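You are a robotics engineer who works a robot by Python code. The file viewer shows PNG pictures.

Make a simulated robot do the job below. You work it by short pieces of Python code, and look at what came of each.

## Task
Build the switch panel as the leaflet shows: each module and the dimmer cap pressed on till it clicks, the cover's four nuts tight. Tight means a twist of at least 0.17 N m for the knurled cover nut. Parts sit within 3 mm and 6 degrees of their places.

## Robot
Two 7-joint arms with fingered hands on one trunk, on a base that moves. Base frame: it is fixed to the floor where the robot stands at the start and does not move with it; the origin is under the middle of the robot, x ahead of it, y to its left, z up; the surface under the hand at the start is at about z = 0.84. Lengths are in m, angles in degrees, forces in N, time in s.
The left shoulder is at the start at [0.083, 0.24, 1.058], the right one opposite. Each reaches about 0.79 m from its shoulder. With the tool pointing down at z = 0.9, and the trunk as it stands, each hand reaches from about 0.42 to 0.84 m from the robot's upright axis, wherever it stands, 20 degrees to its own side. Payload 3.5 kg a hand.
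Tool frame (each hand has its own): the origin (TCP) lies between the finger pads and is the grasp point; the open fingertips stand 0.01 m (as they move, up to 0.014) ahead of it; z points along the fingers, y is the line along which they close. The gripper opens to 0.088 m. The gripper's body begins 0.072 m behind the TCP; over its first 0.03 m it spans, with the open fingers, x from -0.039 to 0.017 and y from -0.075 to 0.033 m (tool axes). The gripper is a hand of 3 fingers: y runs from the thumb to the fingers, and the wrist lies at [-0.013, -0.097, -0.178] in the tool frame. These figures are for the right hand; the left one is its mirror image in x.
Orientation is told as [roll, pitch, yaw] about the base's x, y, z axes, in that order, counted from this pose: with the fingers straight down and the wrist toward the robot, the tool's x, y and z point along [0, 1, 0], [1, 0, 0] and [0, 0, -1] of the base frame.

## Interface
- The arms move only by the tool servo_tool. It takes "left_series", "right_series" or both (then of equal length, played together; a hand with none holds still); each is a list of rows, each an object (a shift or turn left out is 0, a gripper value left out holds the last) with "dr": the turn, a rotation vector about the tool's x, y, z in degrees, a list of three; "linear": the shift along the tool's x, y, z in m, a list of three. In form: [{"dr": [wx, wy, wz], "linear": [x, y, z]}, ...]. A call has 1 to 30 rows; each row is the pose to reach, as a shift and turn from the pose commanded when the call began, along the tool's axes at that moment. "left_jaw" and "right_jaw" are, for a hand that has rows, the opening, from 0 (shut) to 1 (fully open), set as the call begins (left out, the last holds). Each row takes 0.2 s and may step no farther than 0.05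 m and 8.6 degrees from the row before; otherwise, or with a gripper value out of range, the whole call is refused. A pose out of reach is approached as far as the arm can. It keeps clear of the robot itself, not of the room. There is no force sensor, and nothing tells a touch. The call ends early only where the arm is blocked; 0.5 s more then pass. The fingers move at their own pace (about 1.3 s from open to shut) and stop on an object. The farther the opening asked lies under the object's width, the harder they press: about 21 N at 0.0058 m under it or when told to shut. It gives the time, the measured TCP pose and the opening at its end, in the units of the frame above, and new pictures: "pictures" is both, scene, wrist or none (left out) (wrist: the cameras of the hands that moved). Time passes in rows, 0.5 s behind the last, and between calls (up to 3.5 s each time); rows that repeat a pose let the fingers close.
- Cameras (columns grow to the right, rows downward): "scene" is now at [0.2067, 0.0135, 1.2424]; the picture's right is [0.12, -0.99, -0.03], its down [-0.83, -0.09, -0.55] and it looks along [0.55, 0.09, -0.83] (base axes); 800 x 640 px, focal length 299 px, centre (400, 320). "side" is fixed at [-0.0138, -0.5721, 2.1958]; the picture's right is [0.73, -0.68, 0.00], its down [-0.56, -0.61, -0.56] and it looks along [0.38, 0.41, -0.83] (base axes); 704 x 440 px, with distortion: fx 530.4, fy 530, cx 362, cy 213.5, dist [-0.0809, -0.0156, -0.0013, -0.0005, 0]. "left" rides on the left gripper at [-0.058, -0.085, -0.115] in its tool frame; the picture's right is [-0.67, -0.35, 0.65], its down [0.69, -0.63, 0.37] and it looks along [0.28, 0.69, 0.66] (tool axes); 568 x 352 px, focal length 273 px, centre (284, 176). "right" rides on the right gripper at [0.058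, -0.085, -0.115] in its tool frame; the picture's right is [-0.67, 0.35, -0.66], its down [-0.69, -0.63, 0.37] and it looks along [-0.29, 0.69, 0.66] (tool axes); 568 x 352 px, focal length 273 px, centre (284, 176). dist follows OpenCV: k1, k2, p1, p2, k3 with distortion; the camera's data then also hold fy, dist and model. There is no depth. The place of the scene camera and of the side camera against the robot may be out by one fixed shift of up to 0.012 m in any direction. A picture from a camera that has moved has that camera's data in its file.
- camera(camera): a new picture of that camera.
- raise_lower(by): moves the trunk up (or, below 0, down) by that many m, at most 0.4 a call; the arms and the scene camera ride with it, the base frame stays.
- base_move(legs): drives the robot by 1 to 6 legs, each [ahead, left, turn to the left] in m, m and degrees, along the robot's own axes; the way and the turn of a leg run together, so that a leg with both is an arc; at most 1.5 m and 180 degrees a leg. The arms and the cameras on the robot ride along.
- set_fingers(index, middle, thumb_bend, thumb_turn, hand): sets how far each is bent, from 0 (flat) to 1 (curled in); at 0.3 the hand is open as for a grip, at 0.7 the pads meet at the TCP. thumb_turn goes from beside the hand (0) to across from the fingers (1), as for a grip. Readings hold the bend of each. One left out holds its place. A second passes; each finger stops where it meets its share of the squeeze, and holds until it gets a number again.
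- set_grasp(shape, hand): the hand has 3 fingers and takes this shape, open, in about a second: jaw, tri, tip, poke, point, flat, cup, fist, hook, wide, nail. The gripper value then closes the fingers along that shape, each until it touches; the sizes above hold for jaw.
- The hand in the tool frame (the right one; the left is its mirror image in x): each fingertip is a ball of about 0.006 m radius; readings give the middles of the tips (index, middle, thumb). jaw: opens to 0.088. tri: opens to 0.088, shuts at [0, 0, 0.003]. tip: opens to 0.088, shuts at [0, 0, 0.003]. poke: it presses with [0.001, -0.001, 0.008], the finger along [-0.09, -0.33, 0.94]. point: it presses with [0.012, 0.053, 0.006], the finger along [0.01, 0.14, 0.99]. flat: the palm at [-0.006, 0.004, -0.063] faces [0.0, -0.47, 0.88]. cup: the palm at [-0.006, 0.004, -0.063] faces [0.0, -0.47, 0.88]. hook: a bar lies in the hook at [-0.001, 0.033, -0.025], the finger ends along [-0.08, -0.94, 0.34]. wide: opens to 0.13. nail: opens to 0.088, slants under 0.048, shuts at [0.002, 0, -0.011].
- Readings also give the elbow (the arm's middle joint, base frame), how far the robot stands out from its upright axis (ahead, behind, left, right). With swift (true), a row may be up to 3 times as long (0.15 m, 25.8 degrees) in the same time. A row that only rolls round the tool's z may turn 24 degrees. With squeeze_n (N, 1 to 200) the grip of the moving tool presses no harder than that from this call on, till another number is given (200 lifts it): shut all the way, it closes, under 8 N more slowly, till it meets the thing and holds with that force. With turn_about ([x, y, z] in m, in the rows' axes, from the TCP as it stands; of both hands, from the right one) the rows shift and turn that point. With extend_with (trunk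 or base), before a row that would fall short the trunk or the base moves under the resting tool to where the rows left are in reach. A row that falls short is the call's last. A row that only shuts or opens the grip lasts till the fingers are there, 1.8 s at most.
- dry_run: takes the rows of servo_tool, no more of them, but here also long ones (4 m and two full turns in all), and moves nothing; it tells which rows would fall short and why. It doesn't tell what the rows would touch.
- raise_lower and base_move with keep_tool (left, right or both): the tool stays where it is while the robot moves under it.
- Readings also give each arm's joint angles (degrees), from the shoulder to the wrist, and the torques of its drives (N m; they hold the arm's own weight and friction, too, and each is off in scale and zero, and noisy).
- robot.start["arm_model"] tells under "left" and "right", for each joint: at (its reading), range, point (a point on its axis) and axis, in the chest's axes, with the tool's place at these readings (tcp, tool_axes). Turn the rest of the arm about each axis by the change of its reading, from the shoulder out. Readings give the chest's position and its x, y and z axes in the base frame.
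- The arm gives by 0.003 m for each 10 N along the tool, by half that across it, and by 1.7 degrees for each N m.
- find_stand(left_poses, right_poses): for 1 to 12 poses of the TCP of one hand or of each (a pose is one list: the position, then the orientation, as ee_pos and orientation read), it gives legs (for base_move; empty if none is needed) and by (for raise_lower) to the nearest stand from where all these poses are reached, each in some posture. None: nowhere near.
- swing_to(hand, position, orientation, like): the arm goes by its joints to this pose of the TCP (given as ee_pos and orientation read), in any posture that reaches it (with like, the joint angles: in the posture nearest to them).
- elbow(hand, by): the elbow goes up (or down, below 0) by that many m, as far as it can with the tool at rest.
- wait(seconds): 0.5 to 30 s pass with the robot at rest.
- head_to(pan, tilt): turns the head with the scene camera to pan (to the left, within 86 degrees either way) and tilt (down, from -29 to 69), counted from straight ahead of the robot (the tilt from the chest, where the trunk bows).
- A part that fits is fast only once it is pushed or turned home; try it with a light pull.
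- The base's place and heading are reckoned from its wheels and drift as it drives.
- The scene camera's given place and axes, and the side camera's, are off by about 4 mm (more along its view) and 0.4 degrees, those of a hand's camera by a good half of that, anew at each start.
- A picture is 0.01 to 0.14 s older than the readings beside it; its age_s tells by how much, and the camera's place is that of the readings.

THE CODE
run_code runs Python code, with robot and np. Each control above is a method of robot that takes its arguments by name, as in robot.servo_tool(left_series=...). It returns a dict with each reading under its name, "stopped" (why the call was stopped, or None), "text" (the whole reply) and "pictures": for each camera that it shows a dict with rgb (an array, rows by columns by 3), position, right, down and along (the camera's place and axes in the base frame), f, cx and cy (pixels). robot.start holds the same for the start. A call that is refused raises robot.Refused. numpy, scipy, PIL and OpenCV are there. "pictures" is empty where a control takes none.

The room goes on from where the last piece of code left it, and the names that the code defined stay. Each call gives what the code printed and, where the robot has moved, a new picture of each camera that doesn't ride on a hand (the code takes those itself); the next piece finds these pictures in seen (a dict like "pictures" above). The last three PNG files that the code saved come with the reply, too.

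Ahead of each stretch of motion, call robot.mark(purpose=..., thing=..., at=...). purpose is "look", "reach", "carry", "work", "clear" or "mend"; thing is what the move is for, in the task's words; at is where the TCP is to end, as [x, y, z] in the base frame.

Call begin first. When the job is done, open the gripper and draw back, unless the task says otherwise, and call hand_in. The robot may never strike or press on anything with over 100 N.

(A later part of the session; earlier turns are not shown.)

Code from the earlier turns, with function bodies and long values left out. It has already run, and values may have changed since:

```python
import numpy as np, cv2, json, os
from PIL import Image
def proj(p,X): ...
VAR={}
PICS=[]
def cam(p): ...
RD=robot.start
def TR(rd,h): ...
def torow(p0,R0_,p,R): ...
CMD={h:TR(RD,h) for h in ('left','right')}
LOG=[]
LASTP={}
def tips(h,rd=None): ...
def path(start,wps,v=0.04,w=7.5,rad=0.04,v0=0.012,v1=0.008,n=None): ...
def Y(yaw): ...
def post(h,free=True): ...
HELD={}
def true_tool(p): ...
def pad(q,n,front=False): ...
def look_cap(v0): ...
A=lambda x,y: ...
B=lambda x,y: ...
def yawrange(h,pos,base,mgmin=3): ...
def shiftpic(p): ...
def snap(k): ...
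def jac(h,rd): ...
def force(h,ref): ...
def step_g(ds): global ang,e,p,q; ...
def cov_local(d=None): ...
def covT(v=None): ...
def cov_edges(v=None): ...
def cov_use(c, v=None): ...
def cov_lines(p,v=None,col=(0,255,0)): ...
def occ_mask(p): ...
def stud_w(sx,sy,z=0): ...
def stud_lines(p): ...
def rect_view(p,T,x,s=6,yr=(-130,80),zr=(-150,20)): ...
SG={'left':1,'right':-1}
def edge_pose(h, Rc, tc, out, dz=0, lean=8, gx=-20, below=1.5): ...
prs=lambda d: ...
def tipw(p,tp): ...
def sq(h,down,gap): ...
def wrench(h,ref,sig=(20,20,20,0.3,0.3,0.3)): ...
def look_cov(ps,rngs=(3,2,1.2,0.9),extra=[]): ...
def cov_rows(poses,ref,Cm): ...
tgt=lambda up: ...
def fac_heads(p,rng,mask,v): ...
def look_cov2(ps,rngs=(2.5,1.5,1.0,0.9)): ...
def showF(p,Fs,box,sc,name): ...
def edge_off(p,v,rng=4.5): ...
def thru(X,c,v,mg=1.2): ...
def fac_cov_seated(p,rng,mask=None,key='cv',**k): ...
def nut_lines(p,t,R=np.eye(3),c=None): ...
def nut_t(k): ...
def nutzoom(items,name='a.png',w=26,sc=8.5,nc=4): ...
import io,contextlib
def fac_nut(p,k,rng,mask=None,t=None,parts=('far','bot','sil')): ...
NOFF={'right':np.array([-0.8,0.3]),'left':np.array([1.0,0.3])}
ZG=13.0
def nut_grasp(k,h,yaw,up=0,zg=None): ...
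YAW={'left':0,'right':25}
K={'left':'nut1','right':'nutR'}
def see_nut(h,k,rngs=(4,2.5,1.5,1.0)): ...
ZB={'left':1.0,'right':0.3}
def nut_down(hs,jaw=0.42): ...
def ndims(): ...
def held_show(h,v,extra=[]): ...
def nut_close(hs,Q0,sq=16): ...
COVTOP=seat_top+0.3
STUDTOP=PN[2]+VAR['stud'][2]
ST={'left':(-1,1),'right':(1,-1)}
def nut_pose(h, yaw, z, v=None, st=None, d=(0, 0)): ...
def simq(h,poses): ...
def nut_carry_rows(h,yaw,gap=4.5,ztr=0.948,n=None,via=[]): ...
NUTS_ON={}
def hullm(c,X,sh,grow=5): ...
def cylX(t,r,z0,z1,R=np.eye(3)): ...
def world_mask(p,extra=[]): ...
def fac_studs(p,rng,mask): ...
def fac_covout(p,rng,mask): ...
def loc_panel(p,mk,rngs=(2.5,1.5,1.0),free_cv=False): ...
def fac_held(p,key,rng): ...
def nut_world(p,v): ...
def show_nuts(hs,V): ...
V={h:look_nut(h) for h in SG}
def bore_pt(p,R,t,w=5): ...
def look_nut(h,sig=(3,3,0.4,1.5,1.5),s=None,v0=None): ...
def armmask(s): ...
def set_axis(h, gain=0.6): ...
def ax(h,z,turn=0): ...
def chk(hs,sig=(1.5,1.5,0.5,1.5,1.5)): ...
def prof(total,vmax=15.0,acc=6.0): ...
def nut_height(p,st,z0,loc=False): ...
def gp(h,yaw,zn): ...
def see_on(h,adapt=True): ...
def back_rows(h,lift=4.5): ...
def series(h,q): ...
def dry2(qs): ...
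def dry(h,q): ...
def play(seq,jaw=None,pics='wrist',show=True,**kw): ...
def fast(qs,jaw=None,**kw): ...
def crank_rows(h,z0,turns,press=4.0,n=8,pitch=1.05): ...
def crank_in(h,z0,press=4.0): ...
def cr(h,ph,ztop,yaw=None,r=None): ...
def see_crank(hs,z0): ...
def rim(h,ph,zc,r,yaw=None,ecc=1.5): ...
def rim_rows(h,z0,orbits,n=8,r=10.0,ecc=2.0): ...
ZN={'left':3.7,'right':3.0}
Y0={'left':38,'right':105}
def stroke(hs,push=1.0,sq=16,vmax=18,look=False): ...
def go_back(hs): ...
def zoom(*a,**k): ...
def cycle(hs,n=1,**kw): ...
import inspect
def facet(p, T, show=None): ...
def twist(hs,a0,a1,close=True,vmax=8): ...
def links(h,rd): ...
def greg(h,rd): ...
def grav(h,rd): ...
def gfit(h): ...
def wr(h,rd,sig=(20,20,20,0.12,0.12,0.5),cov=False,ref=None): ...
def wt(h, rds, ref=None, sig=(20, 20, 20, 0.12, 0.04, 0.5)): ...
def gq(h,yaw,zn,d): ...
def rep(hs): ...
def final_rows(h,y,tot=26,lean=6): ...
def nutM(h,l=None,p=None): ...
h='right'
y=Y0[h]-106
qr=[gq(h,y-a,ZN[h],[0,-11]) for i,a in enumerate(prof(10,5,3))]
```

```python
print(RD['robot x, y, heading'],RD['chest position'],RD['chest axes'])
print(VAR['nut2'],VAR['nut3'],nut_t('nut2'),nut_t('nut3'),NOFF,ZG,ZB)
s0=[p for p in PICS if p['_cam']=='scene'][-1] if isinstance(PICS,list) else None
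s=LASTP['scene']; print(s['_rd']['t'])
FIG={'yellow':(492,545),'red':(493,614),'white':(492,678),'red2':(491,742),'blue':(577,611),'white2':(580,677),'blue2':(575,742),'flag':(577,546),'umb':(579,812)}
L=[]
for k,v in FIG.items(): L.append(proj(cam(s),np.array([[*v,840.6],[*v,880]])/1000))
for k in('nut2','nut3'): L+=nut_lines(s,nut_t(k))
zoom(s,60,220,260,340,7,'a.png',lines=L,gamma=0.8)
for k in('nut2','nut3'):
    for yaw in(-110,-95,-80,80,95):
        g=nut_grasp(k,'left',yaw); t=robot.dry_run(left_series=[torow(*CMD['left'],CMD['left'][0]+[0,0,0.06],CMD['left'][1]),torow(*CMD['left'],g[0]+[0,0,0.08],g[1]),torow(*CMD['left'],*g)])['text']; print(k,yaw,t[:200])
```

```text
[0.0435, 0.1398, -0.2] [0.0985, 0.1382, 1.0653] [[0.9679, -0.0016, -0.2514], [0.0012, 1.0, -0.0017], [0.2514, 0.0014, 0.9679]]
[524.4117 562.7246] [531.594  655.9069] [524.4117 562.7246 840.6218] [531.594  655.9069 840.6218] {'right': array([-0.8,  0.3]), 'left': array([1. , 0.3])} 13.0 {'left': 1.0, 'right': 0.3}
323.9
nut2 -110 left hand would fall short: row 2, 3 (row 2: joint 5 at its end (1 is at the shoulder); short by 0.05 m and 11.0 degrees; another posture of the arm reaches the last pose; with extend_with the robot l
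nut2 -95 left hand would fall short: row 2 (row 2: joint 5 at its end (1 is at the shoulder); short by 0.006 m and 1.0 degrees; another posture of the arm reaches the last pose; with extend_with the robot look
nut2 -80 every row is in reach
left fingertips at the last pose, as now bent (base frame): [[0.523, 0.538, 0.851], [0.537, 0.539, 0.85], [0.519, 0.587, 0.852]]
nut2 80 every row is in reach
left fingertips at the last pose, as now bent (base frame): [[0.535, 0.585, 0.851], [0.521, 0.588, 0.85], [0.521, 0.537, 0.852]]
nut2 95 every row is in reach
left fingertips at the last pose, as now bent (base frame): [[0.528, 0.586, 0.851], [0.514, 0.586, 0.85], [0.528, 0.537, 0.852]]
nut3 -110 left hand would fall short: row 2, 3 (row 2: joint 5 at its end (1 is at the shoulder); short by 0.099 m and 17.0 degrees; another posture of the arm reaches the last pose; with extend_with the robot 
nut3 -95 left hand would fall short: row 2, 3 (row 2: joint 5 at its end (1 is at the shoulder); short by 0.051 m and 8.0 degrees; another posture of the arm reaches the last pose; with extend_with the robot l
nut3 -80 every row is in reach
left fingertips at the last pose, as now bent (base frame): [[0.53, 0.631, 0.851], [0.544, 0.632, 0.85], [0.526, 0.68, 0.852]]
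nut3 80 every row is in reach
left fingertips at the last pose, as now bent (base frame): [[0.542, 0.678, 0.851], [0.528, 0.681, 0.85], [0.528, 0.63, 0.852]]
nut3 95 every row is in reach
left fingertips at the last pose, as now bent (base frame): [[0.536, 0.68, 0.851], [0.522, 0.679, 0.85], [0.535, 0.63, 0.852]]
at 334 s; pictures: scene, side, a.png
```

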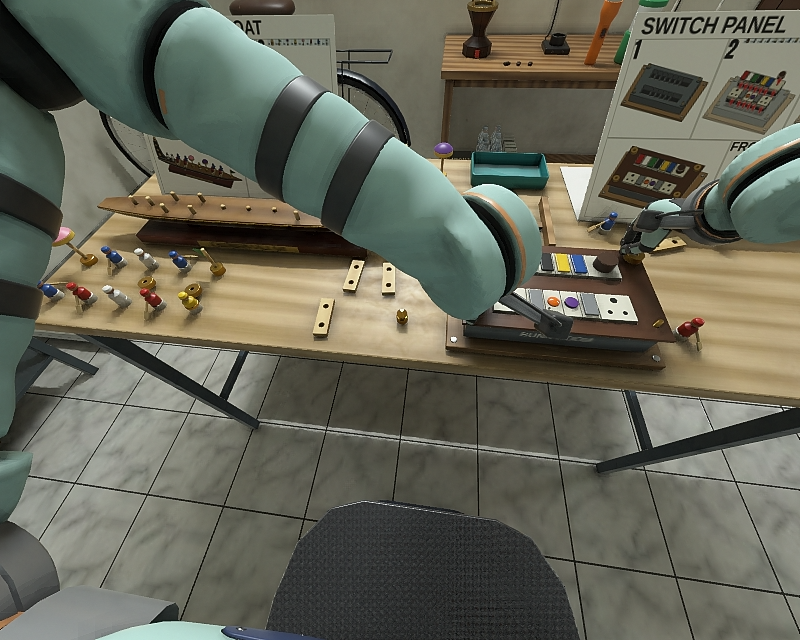

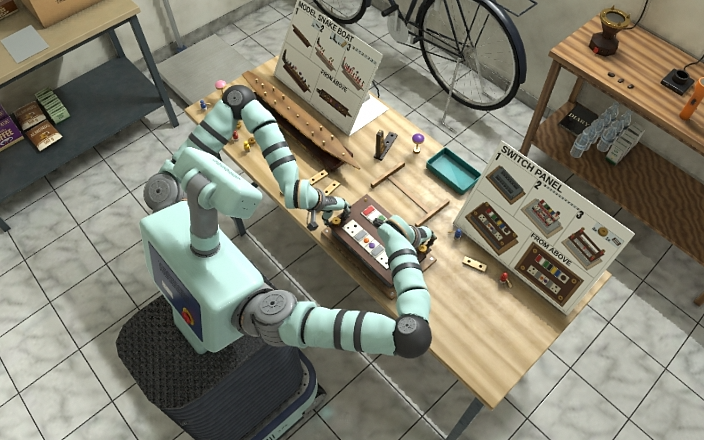

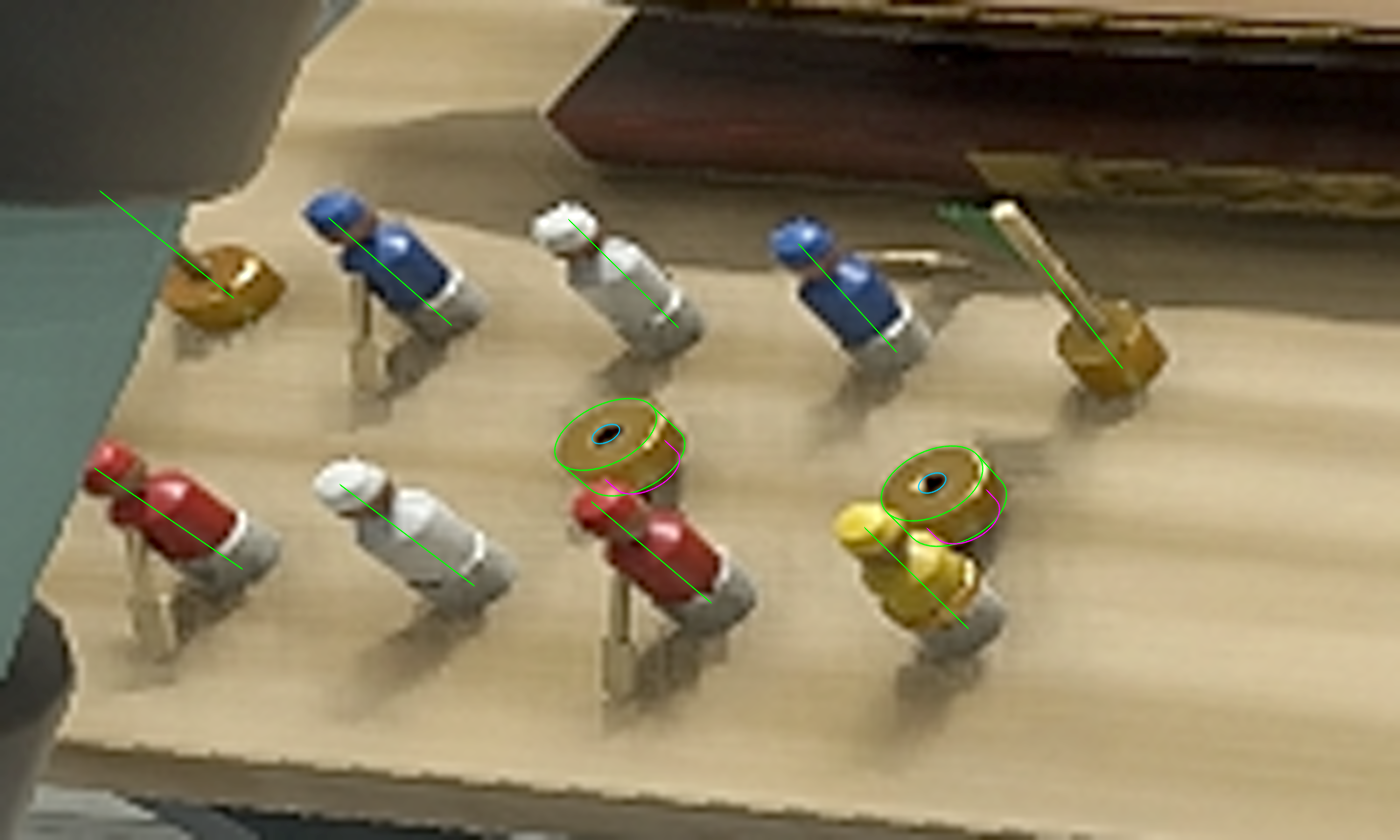

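```python
NUTS_ON[(-1,1)]=COVTOP+2.2; NUTS_ON[(1,-1)]=COVTOP+2.0
K['left']='nut2'; YAW['left']=-86
g=nut_grasp('nut2','left',-86,up=30); c=CMD['left']
ql=path(c,[(np.r_[c[0][:2],0.955],c[1]),(np.r_[g[0][:2],0.945],g[1]),g],v=0.046,w=8,rad=0.035,v0=0.012,v1=0.008)
y=Y0['right']-116; a=gq('right',y,ZN['right']+2,[0,-5]); b=gq('right',y,ZN['right']+7,[0,0])
WAIT=(np.array([0.535,-0.265,0.975]),Y(100))
qr=[a,b]+path(b,[(np.r_[b[0][:2],0.965],b[1]),WAIT],v=0.04,w=8,rad=0.025,v0=0.012,v1=0.008)
print(len(ql),len(qr),dry2({'left':pad(ql,max(len(ql),len(qr))),'right':pad(qr,max(len(ql),len(qr)))}))
```

```text
16 20 right hand would fall short: row 18, 19, 20 (row 18: joint 5 at its end (1 is at the shoulder); short by 0.005 m and 4.0 degrees; another posture of the arm reaches the last pose; with extend_with the robot looks for a place from which the rows are in reach)
left fingertips at the last pose, as now bent (base frame): [[0.52, 0.538, 0.881], [0.534, 0.538, 0.88], [0.522, 0.587, 0.882]]
right fingertips at the last pose, as now bent (base frame): [[0.527, -0.253, 0.972], [0.54, -0.24, 0.97], [0.525, -0.257, 0.98]]
at 334 s; pictures: scene, side
```

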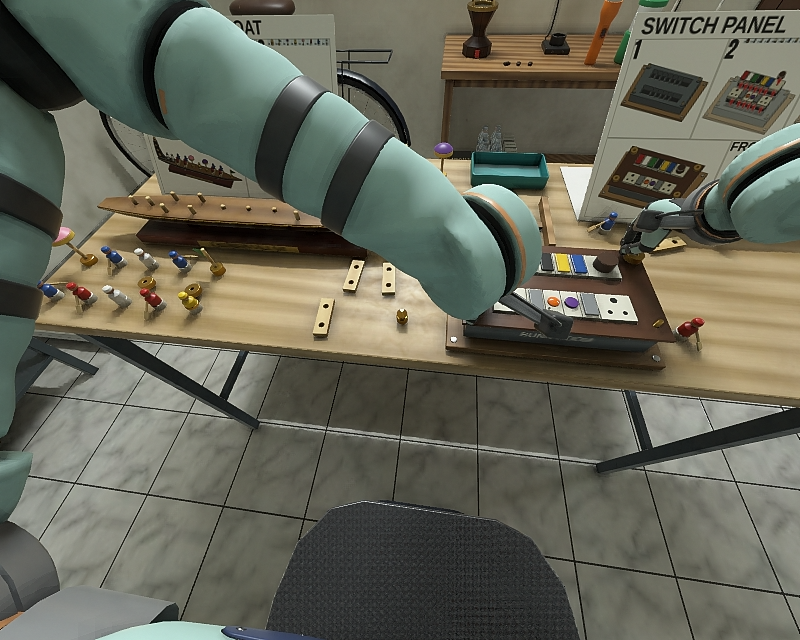

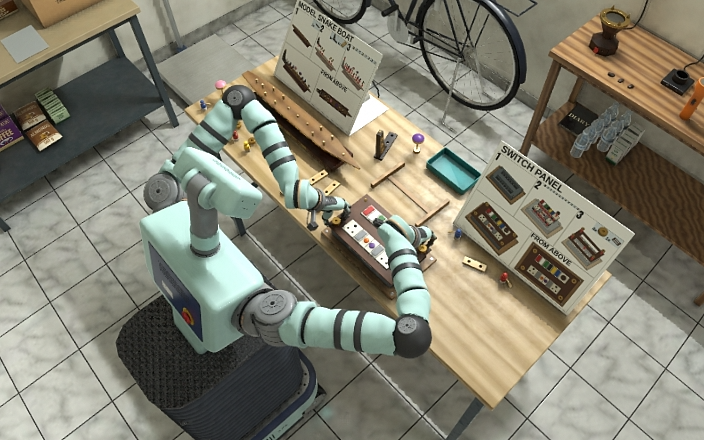

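```python
WAIT=(np.array([0.535,-0.265,0.975]),Y(65))
qr=[a,b]+path(b,[(np.r_[b[0][:2],0.965],b[1]),WAIT],v=0.04,w=8,rad=0.025,v0=0.012,v1=0.008)
robot.mark(purpose='reach',thing='cover nut',at=list(ql[-1][0]))
fast({'left':ql,'right':qr},jaw={'left':0.42,'right':0.42},squeeze_n=16)
p=post('left'); see_nut('left','nut2')
Image.fromarray(p['rgb']).resize((1136,704),Image.LANCZOS).save('b.png')
```

```text
Traceback (most recent call last):
  File "code140", line 20, in play
    return upd(r,list(seq) if show else None)
  File "code18", line 9, in upd
    for h in ([show] if isinstance(show,str) else show or []): rep(h)
                                                               ~~~^^^
  File "code160", line 9, in rep
    p_,R_=TR(RD,h); p=post(h,False); R,t=true_tool(p); w,c,res=wt(h,LOG[-1])
          ~~^^^^^^
  File "code16", line 8, in TR
    def TR(rd,h): return np.array(rd[h+'_ee_pos']),ori2R(rd[h+'_orientation'])
                                  ~~^^^^^^^^^^^^^
KeyError: 'l_ee_pos'
at 339 s; pictures: scene, side
```

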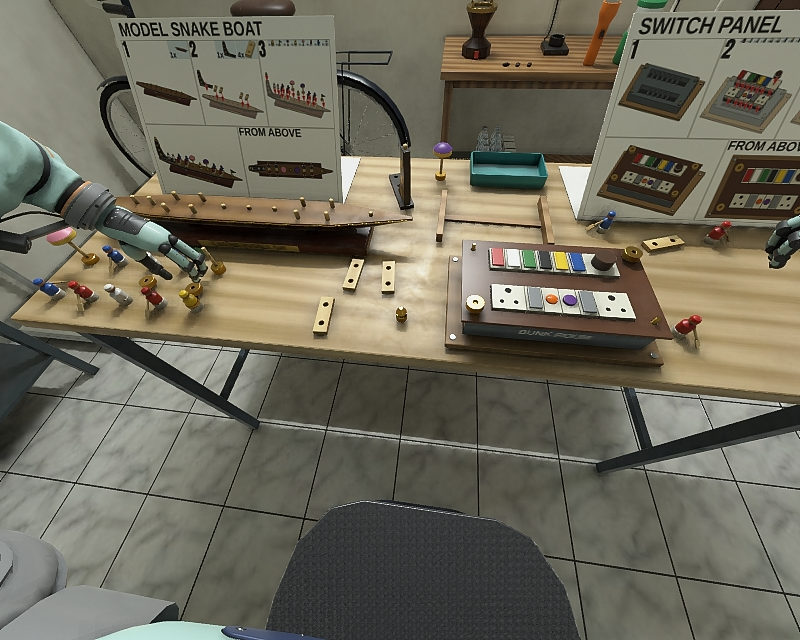

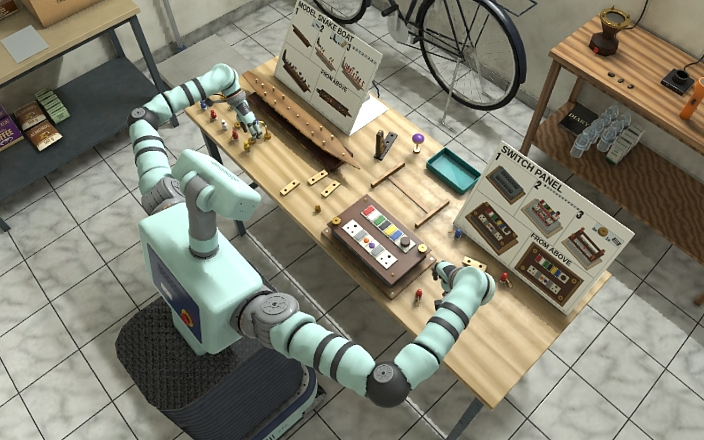

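```python
rept=rep
def rep(h):
    p_,R_=TR(RD,h); print(h,'t',RD['t'],RD[h+'_ee_pos'],RD[h+'_orientation'],'w',RD[h+'_width'],'err',((p_-CMD[h][0])*1000).round(1),'q',RD[h+'_joint angles'])
import types
new={'F0','facet','wr','wt','grav','GM','twist','gq','links','FIG','WAIT','nutM','greg','gfit','final_rows','T','L','a','b','g','c','s','y','r','w','q','st','u','res','pl','pr'}
def names(co):
    o=set(co.co_names)
    for k in co.co_consts:
        if isinstance(k,types.CodeType): o|=names(k)
    return o
for n,f in list(globals().items()):
    if isinstance(f,types.FunctionType) and f.__code__.co_filename.startswith('code') and int(f.__code__.co_filename[4:])<150:
        x=names(f.__code__)&new-{'T'}
        if x: print(n,x)
for h in SG: rep(h)
p=post('left'); print(p['_rd']['t']); see_nut('left','nut2')
Image.fromarray(p['rgb']).resize((1136,704),Image.LANCZOS).save('b.png')
```

```text
carry {'q'}
insert {'q'}
press_home {'q'}
step_g {'q'}
left t 339.0 [0.5247, 0.5626, 0.8849] [0.0, -0.1, -86.2] w 0.0369 err [ 1.3 -0.4  1.3] q [44.3, 90.1, -28.8, 83.5, 159.4, -100.5, -51.3]
right t 339.0 [0.5352, -0.2639, 0.9741] [0.1, -0.3, 64.7] w 0.0369 err [ 0.2  1.1 -0.9] q [91.7, 105.0, -76.8, 93.9, 161.1, -80.6, -38.4]
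339.0
nut2 [523.3 563.2] was [524.4 562.7] n 61 rms 0.36
at 339 s; pictures: a.png, b.png
```

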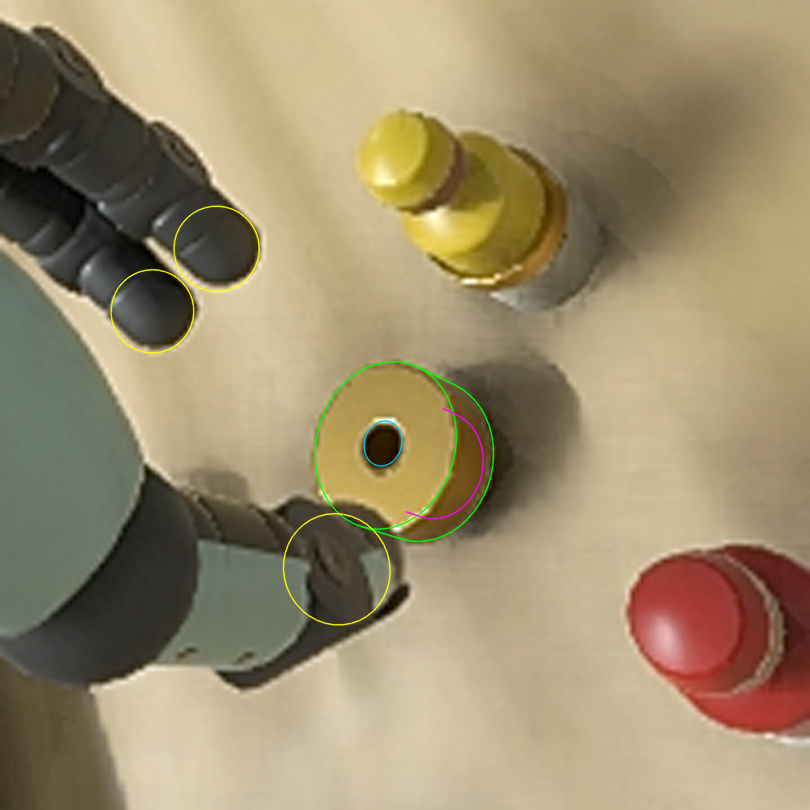

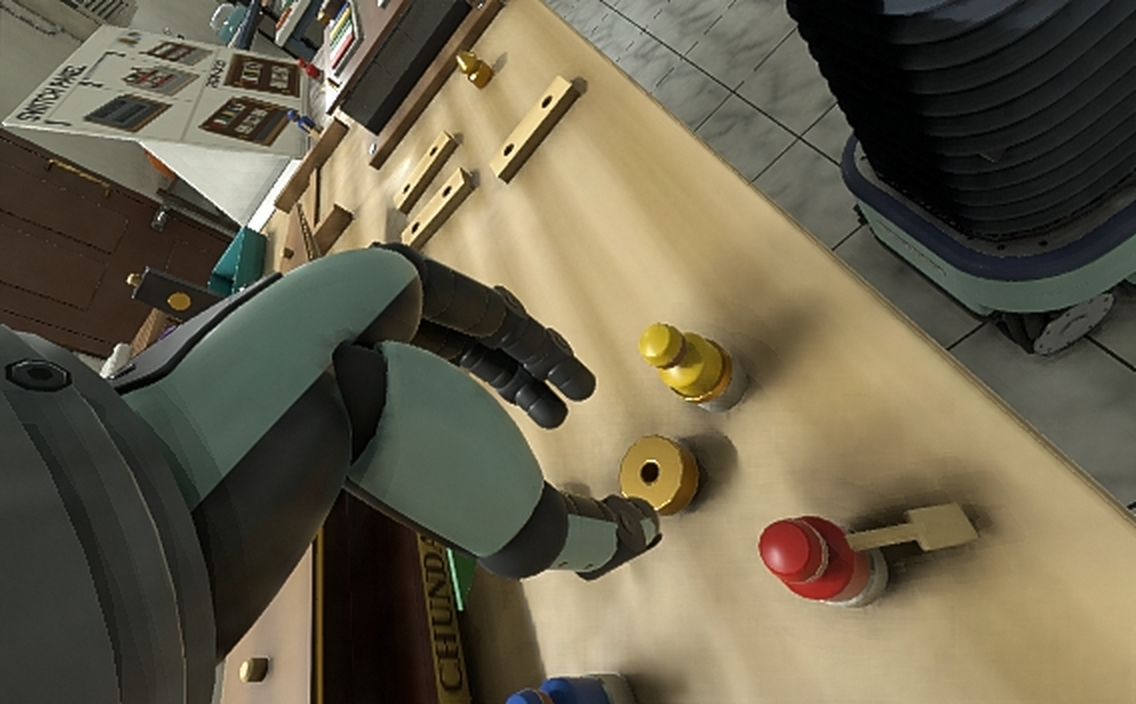

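```python
h='left'; bias=true_tool(p)[1]-CMD[h][0]*1000; print('bias',bias.round(1))
NOFF0=dict(NOFF); NOFF[h]=np.array([1.0,0.8])+(Y(YAW[h]).T@bias)[:2]*0.8; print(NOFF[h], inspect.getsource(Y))
Q0=nut_down(['left']); NOFF.update(NOFF0)
```

```text
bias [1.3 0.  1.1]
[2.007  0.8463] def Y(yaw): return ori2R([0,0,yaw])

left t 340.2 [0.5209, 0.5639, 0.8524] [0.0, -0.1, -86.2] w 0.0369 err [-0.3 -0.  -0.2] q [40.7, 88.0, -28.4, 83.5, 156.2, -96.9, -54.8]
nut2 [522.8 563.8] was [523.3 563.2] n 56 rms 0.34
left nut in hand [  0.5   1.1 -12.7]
at 340 s; pictures: scene, side, a.png
```

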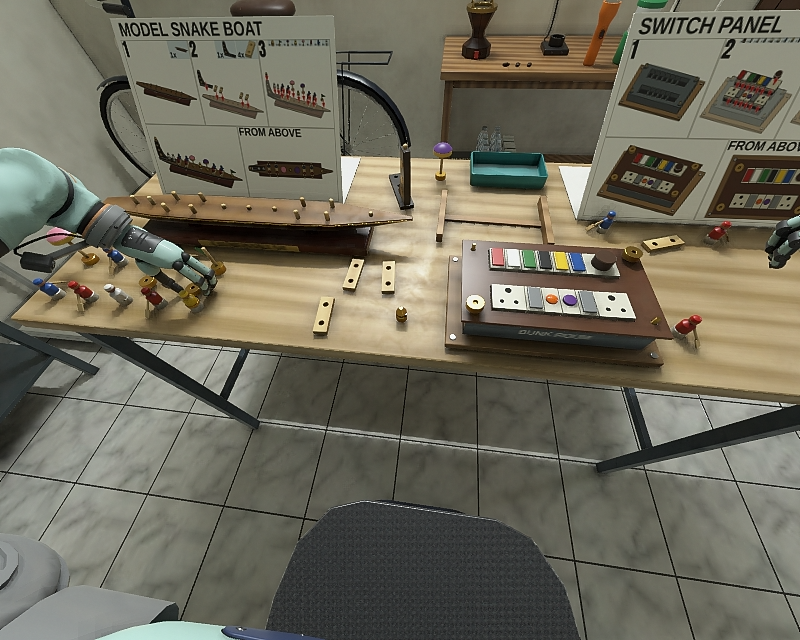

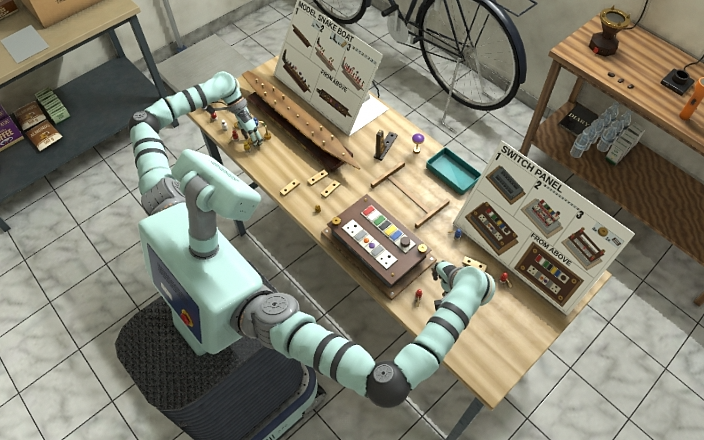

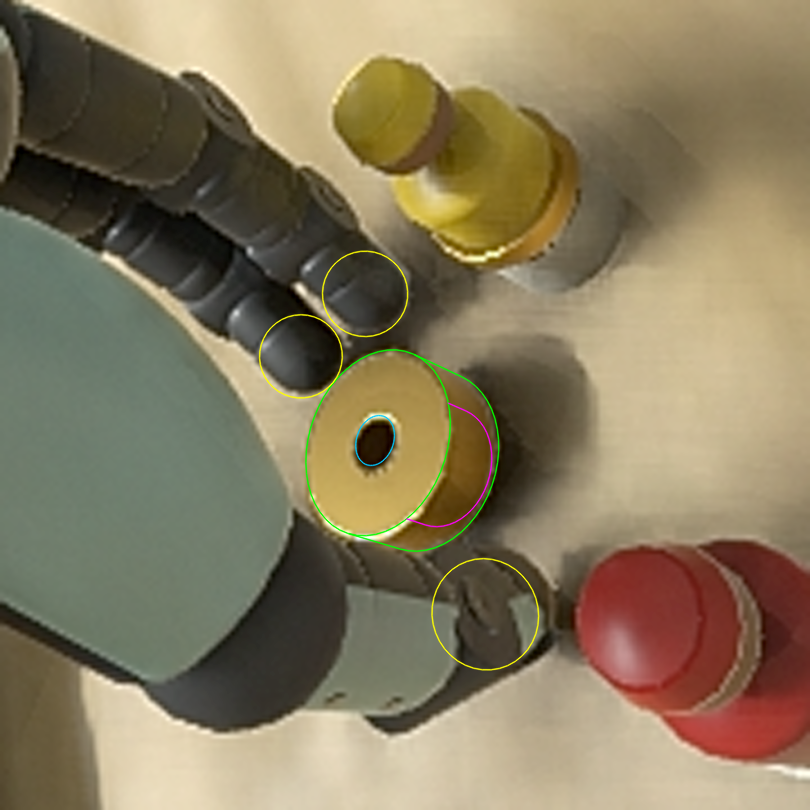

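```python
nut_close(['left'],Q0); print(HELD['left'].round(2))
ST['left']=(-1,-1); h='left'
for yw in (20,10,0,-15):
    ql=nut_carry_rows(h,yw); t=dry2({h:ql}); print(yw,len(ql),t[:260])
    a=ql[-1]
    for y2 in(-110,-125,-140):
        print('   ',y2,robot.dry_run(left_series=[torow(*CMD[h],*x) for x in [ql[len(ql)//3],ql[2*len(ql)//3],a,nut_pose(h,yw,COVTOP+5),nut_pose(h,(yw+y2)/2,COVTOP+5),nut_pose(h,y2,COVTOP+5)]])['text'][:150])
```

```text
left t 341.5 [0.521, 0.564, 0.8525] [0.0, -0.1, -86.2] w 0.0163 err [-0.2  0.1 -0.1] q [40.8, 88.0, -28.4, 83.5, 156.1, -97.0, -54.8]
left [[-4.7, 11.2, 3.3], [8.6, 12.4, 4.3], [0.0, -17.2, 1.7]] [0.66, 0.64, 0.59, 1.0]
held [ -2.44   0.93 -12.64  -0.04  -0.1 ] n 56 rms 0.28
[ -2.44   0.93 -12.64  -0.04  -0.1 ]
20 23 left hand would fall short: row 19, 20, 21, 22, 23 (row 19: the arm would meet the robot's body; short by 0.029 m and 4.0 degrees; no clear posture reaches the last pose from here; it does with the base 0.0 m ahead and -0.1 to the left; it does with the tool t
    -110 left hand would fall short: row 3, 4, 5 (row 3: the arm would meet the robot's body; short by 0.075 m and 11.0 degrees; another posture of the arm rea
    -125 left hand would fall short: row 3, 4, 5, 6 (row 3: the arm would meet the robot's body; short by 0.075 m and 11.0 degrees; no clear posture reaches th
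    -140 left hand would fall short: row 3, 4, 5, 6 (row 3: the arm would meet the robot's body; short by 0.075 m and 11.0 degrees; no clear posture reaches th
10 23 left hand would fall short: row 19, 20, 21, 22, 23 (row 19: the arm would meet the robot's body; short by 0.01 m and 1.0 degrees; no clear posture reaches the last pose from here; it does with the base -0.071 m ahead and -0.071 to the left; it does with the to
    -110 left hand would fall short: row 3, 4, 5 (row 3: the arm would meet the robot's body; short by 0.062 m and 9.0 degrees; another posture of the arm reac
    -125 left hand would fall short: row 3, 4, 5, 6 (row 3: the arm would meet the robot's body; short by 0.062 m and 9.0 degrees; no clear posture reaches the
    -140 left hand would fall short: row 3, 4, 5, 6 (row 3: the arm would meet the robot's body; short by 0.062 m and 9.0 degrees; no clear posture reaches the
0 23 left hand would fall short: row 20, 21, 22, 23 (row 20: the arm would meet the robot's body; short by 0.026 m and 3.0 degrees; no clear posture reaches the last pose from here; it does with the base -0.071 m ahead and -0.071 to the left; it does with the tool 
    -110 left hand would fall short: row 3, 4, 5 (row 3: the arm would meet the robot's body; short by 0.044 m and 5.0 degrees; another posture of the arm reac
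    -125 left hand would fall short: row 3, 4, 5, 6 (row 3: the arm would meet the robot's body; short by 0.044 m and 5.0 degrees; no clear posture reaches the
    -140 left hand would fall short: row 3, 4, 5, 6 (row 3: the arm would meet the robot's body; short by 0.044 m and 5.0 degrees; no clear posture reaches the
-15 22 left hand would fall short: row 20, 21, 22 (row 20: the arm would meet the robot's body; short by 0.017 m and 3.0 degrees; no clear posture reaches the last pose from here; it does with the base -0.071 m ahead and -0.071 to the left; it does with the tool turn
    -110 left hand would fall short: row 3, 4, 5 (row 3: the arm would meet the robot's body; short by 0.022 m and 2.0 degrees; another posture of the arm reac
    -125 left hand would fall short: row 3, 4, 5, 6 (row 3: the arm would meet the robot's body; short by 0.022 m and 2.0 degrees; no clear posture reaches the
    -140 left hand would fall short: row 3, 4, 5, 6 (row 3: the arm would meet the robot's body; short by 0.022 m and 2.0 degrees; no clear posture reaches the
at 342 s; pictures: scene, side, b.png
```

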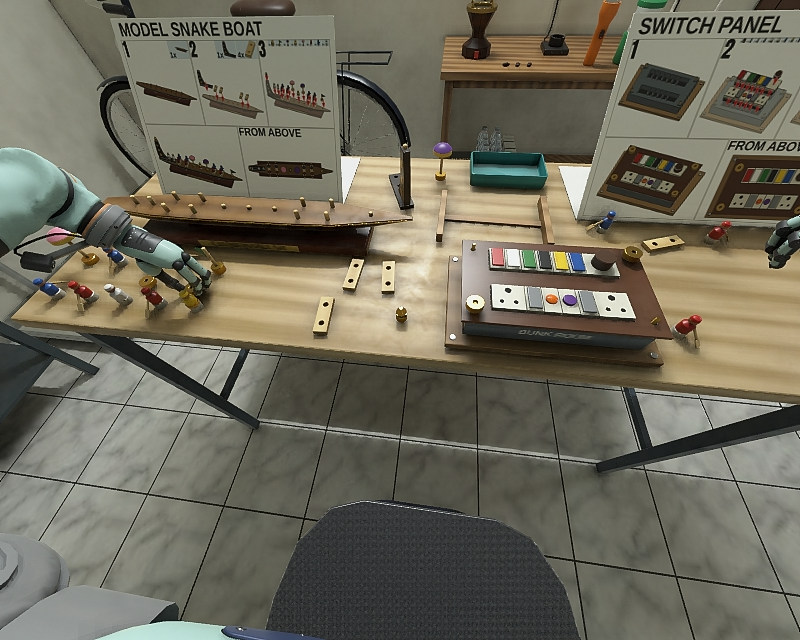

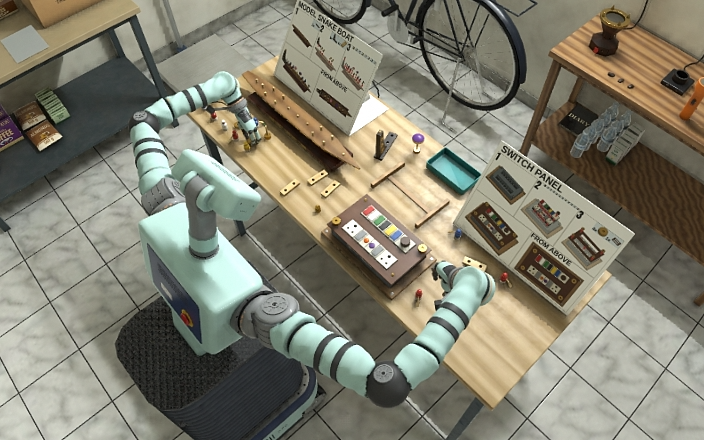

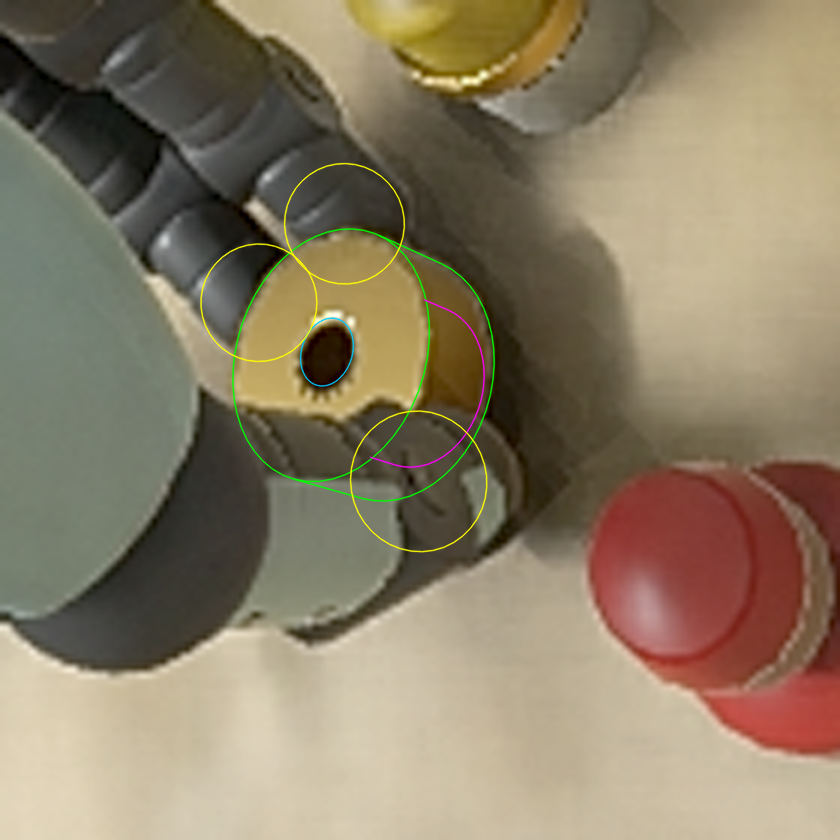

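```python
for yw in (-30,-40,-50,-65,-80):
    ql=nut_carry_rows(h,yw); t=dry2({h:ql}); print(yw,len(ql),t[:200].replace('\n',' '))
    for y2 in(-100,-115,-130):
        rows=ql+[nut_pose(h,yw,COVTOP+5),nut_pose(h,(yw+y2)/2,COVTOP+5),nut_pose(h,y2,COVTOP+5)]
        print('   ',y2,robot.dry_run(left_series=[torow(*CMD[h],*x) for x in rows])['text'][:150].replace('\n',' '))
```

```text
-30 22 every row is in reach left fingertips at the last pose, as now bent (base frame): [[0.502, -0.149, 0.927], [0.51, -0.137, 0.926], [0.48, -0.13, 0.928]]
    -100 every row is in reach left fingertips at the last pose, as now bent (base frame): [[0.485, -0.149, 0.915], [0.499, -0.152, 0.914], [0.495, -0.121, 0.9
    -115 left hand would fall short: row 25 (row 25: the arm would meet the robot's body; short by 0.0 m and 4.0 degrees; no clear posture reaches the last pos
    -130 left hand would fall short: row 25 (row 25: the arm would meet the robot's body; short by 0.001 m and 18.0 degrees; no clear posture reaches the last 
-40 22 every row is in reach left fingertips at the last pose, as now bent (base frame): [[0.5, -0.15, 0.927], [0.51, -0.14, 0.926], [0.481, -0.127, 0.928]]
    -100 every row is in reach left fingertips at the last pose, as now bent (base frame): [[0.485, -0.149, 0.915], [0.499, -0.152, 0.914], [0.495, -0.121, 0.9
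    -115 left hand would fall short: row 25 (row 25: the arm would meet the robot's body; short by 0.0 m and 4.0 degrees; no clear posture reaches the last pos
    -130 left hand would fall short: row 25 (row 25: the arm would meet the robot's body; short by 0.001 m and 19.0 degrees; no clear posture reaches the last 
-50 22 every row is in reach left fingertips at the last pose, as now bent (base frame): [[0.498, -0.151, 0.927], [0.509, -0.143, 0.926], [0.483, -0.125, 0.928]]
    -100 every row is in reach left fingertips at the last pose, as now bent (base frame): [[0.485, -0.149, 0.915], [0.499, -0.152, 0.914], [0.495, -0.121, 0.9
    -115 left hand would fall short: row 25 (row 25: the arm would meet the robot's body; short by 0.0 m and 4.0 degrees; no clear posture reaches the last pos
    -130 left hand would fall short: row 25 (row 25: the arm would meet the robot's body; short by 0.001 m and 18.0 degrees; no clear posture reaches the last 
-65 22 every row is in reach left fingertips at the last pose, as now bent (base frame): [[0.494, -0.151, 0.927], [0.507, -0.146, 0.926], [0.486, -0.123, 0.928]]
    -100 every row is in reach left fingertips at the last pose, as now bent (base frame): [[0.485, -0.149, 0.915], [0.499, -0.152, 0.914], [0.495, -0.121, 0.9
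    -115 left hand would fall short: row 25 (row 25: the arm would meet the robot's body; short by 0.0 m and 4.0 degrees; no clear posture reaches the last pos
    -130 left hand would fall short: row 25 (row 25: the arm would meet the robot's body; short by 0.001 m and 19.0 degrees; no clear posture reaches the last 
-80 22 every row is in reach left fingertips at the last pose, as now bent (base frame): [[0.49, -0.151, 0.927], [0.504, -0.15, 0.926], [0.49, -0.122, 0.928]]
    -100 every row is in reach left fingertips at the last pose, as now bent (base frame): [[0.485, -0.149, 0.915], [0.499, -0.152, 0.914], [0.495, -0.121, 0.9
    -115 left hand would fall short: row 25 (row 25: the arm would meet the robot's body; short by 0.0 m and 4.0 degrees; no clear posture reaches the last pos
    -130 left hand would fall short: row 25 (row 25: the arm would meet the robot's body; short by 0.001 m and 18.0 degrees; no clear posture reaches the last
at 342 s; pictures: scene, side
```

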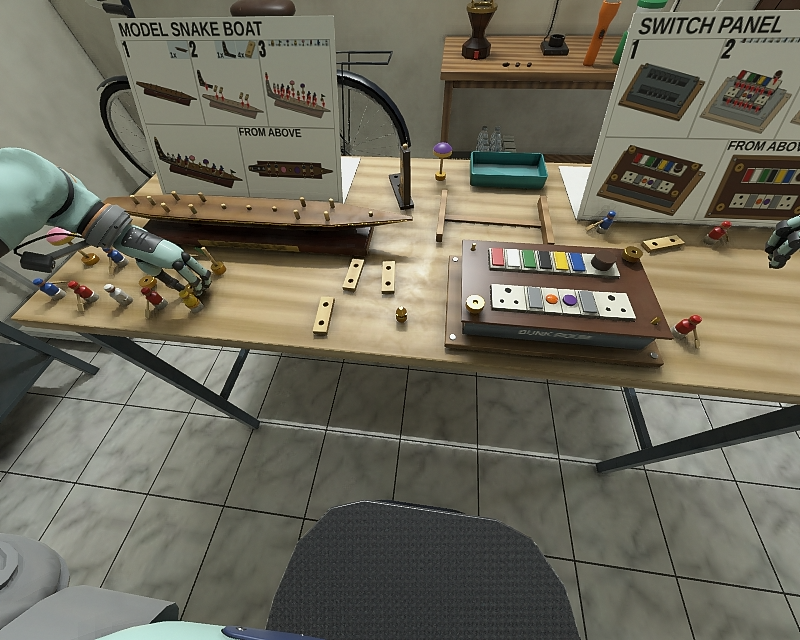

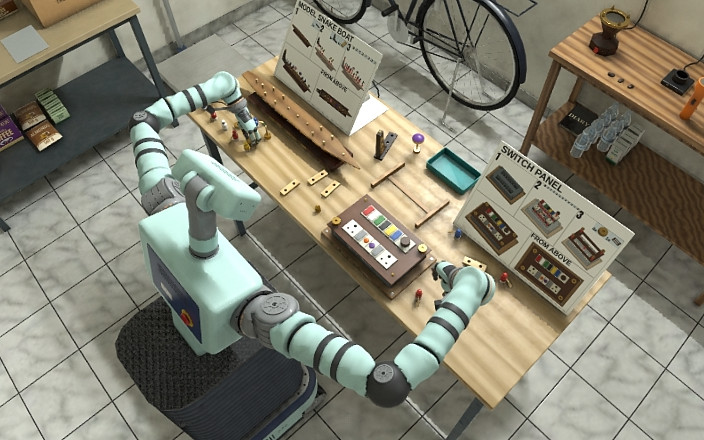

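```python
h='left'; YAW[h]=-38; ql=nut_carry_rows(h,-38,ztr=0.958)
robot.mark(purpose='carry',thing='cover nut',at=list(ql[-1][0]))
fast({h:ql}); post(h); s=snap('scene'); V[h]=look_nut(h,s=s)
with contextlib.redirect_stdout(io.StringIO()): show_nuts([h],V)
print(wt(h,LOG[-1])[0].round(2))
```

```text
left t 347.2 [0.4944, -0.138, 0.9293] [-0.1, -0.2, -38.1] w 0.0132 err [-1.2  0.7  1.7] q [113.6, -0.4, -69.6, 70.7, 85.5, -86.3, 85.9]
scene bore residual [1.77 0.91]
left held [ -0.58   2.94 -13.06  -1.16  -0.04] foot-stud [ 2.96  0.96 18.01] tilt [0.7 1. ] n [-0.43  0.01  0.63  0.07  0.08  0.07] true-cmd [0.2 0.6 1.6] [99, 39, 70, 202, 13, 19, 17, 6] [array([0.14, 0.25])]
[ 0.03  0.01 -0.16 -0.   -0.01  0.02]
at 347 s; pictures: scene, side, b.png
```

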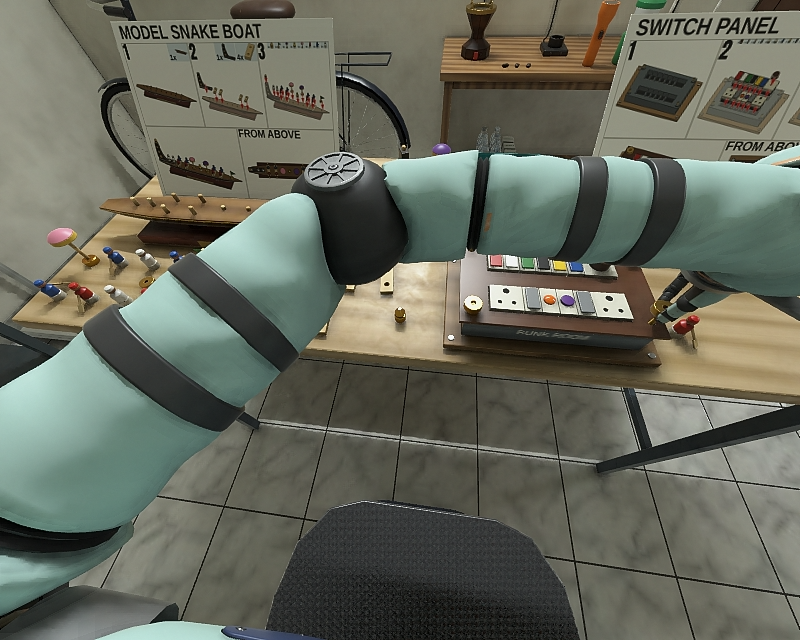

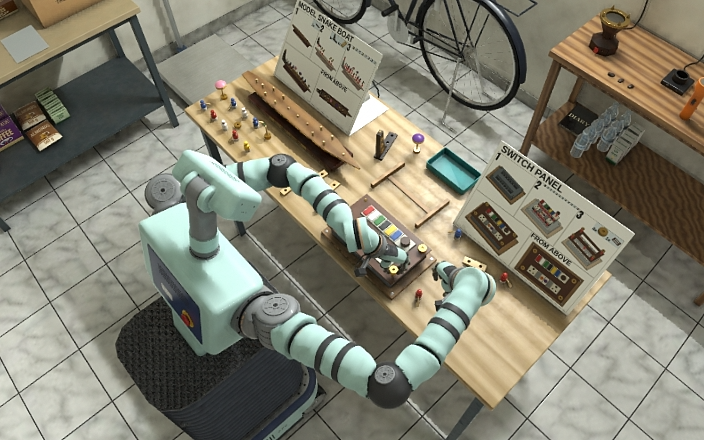

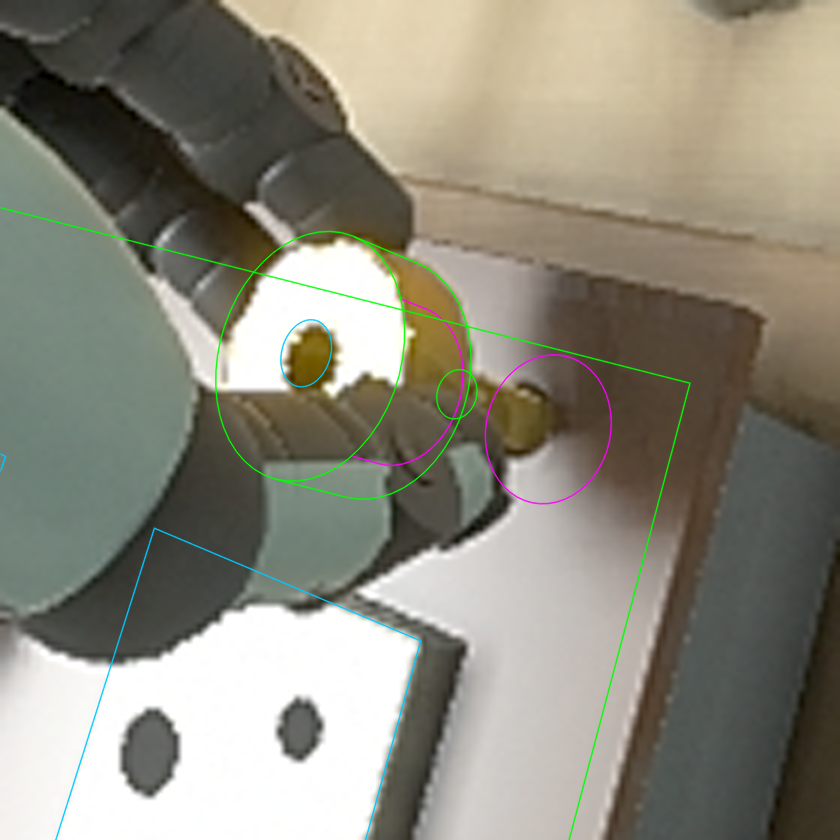

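```python
print(tips(h).round(1).tolist(),RD['left_bend'])
p=LASTP[h]; V[h]=look_nut(h)
R,t=nut_world(p,V[h][0]); u=proj(cam(s),(t+[0,0,8])[None]/1000)[0]
st=stud_w(*ST[h]); L=nut_lines(s,t)+[proj(cam(s),np.array([[*st[:2],COVTOP],[*st[:2],STUDTOP]])/1000)]
A=zoom(s,u[0]-25,u[1]-25,u[0]+25,u[1]+25,14,'a.png',gamma=0.6); B=zoom(s,u[0]-25,u[1]-25,u[0]+25,u[1]+25,14,'a.png',gamma=0.6,lines=L)
Image.fromarray(np.hstack([A,B])).save('a.png')
L=nut_lines(p,t)+[proj(cam(p),np.array([[*st[:2],COVTOP],[*st[:2],STUDTOP]])/1000)]
A=zoom(p,265,185,345,265,9,'c.png'); B=zoom(p,265,185,345,265,9,'c.png',lines=L)
Image.fromarray(np.hstack([A,B])).save('c.png')
```

```text
[[-4.0, 10.0, 2.6], [8.6, 12.4, 4.3], [0.2, -15.6, 2.5]] [0.67, 0.64, 0.6, 1.0]
left held [ -1.22   2.68 -12.61  -0.3   -0.14] foot-stud [ 1.53  0.86 19.12] tilt [0.1 0.4] n [-0.41 -0.41 -0.31  0.08  0.14  0.11] true-cmd [-0.5  0.3  2.3] [99, 40, 69, 17, 6] []
at 347 s; pictures: a.png, c.png
```

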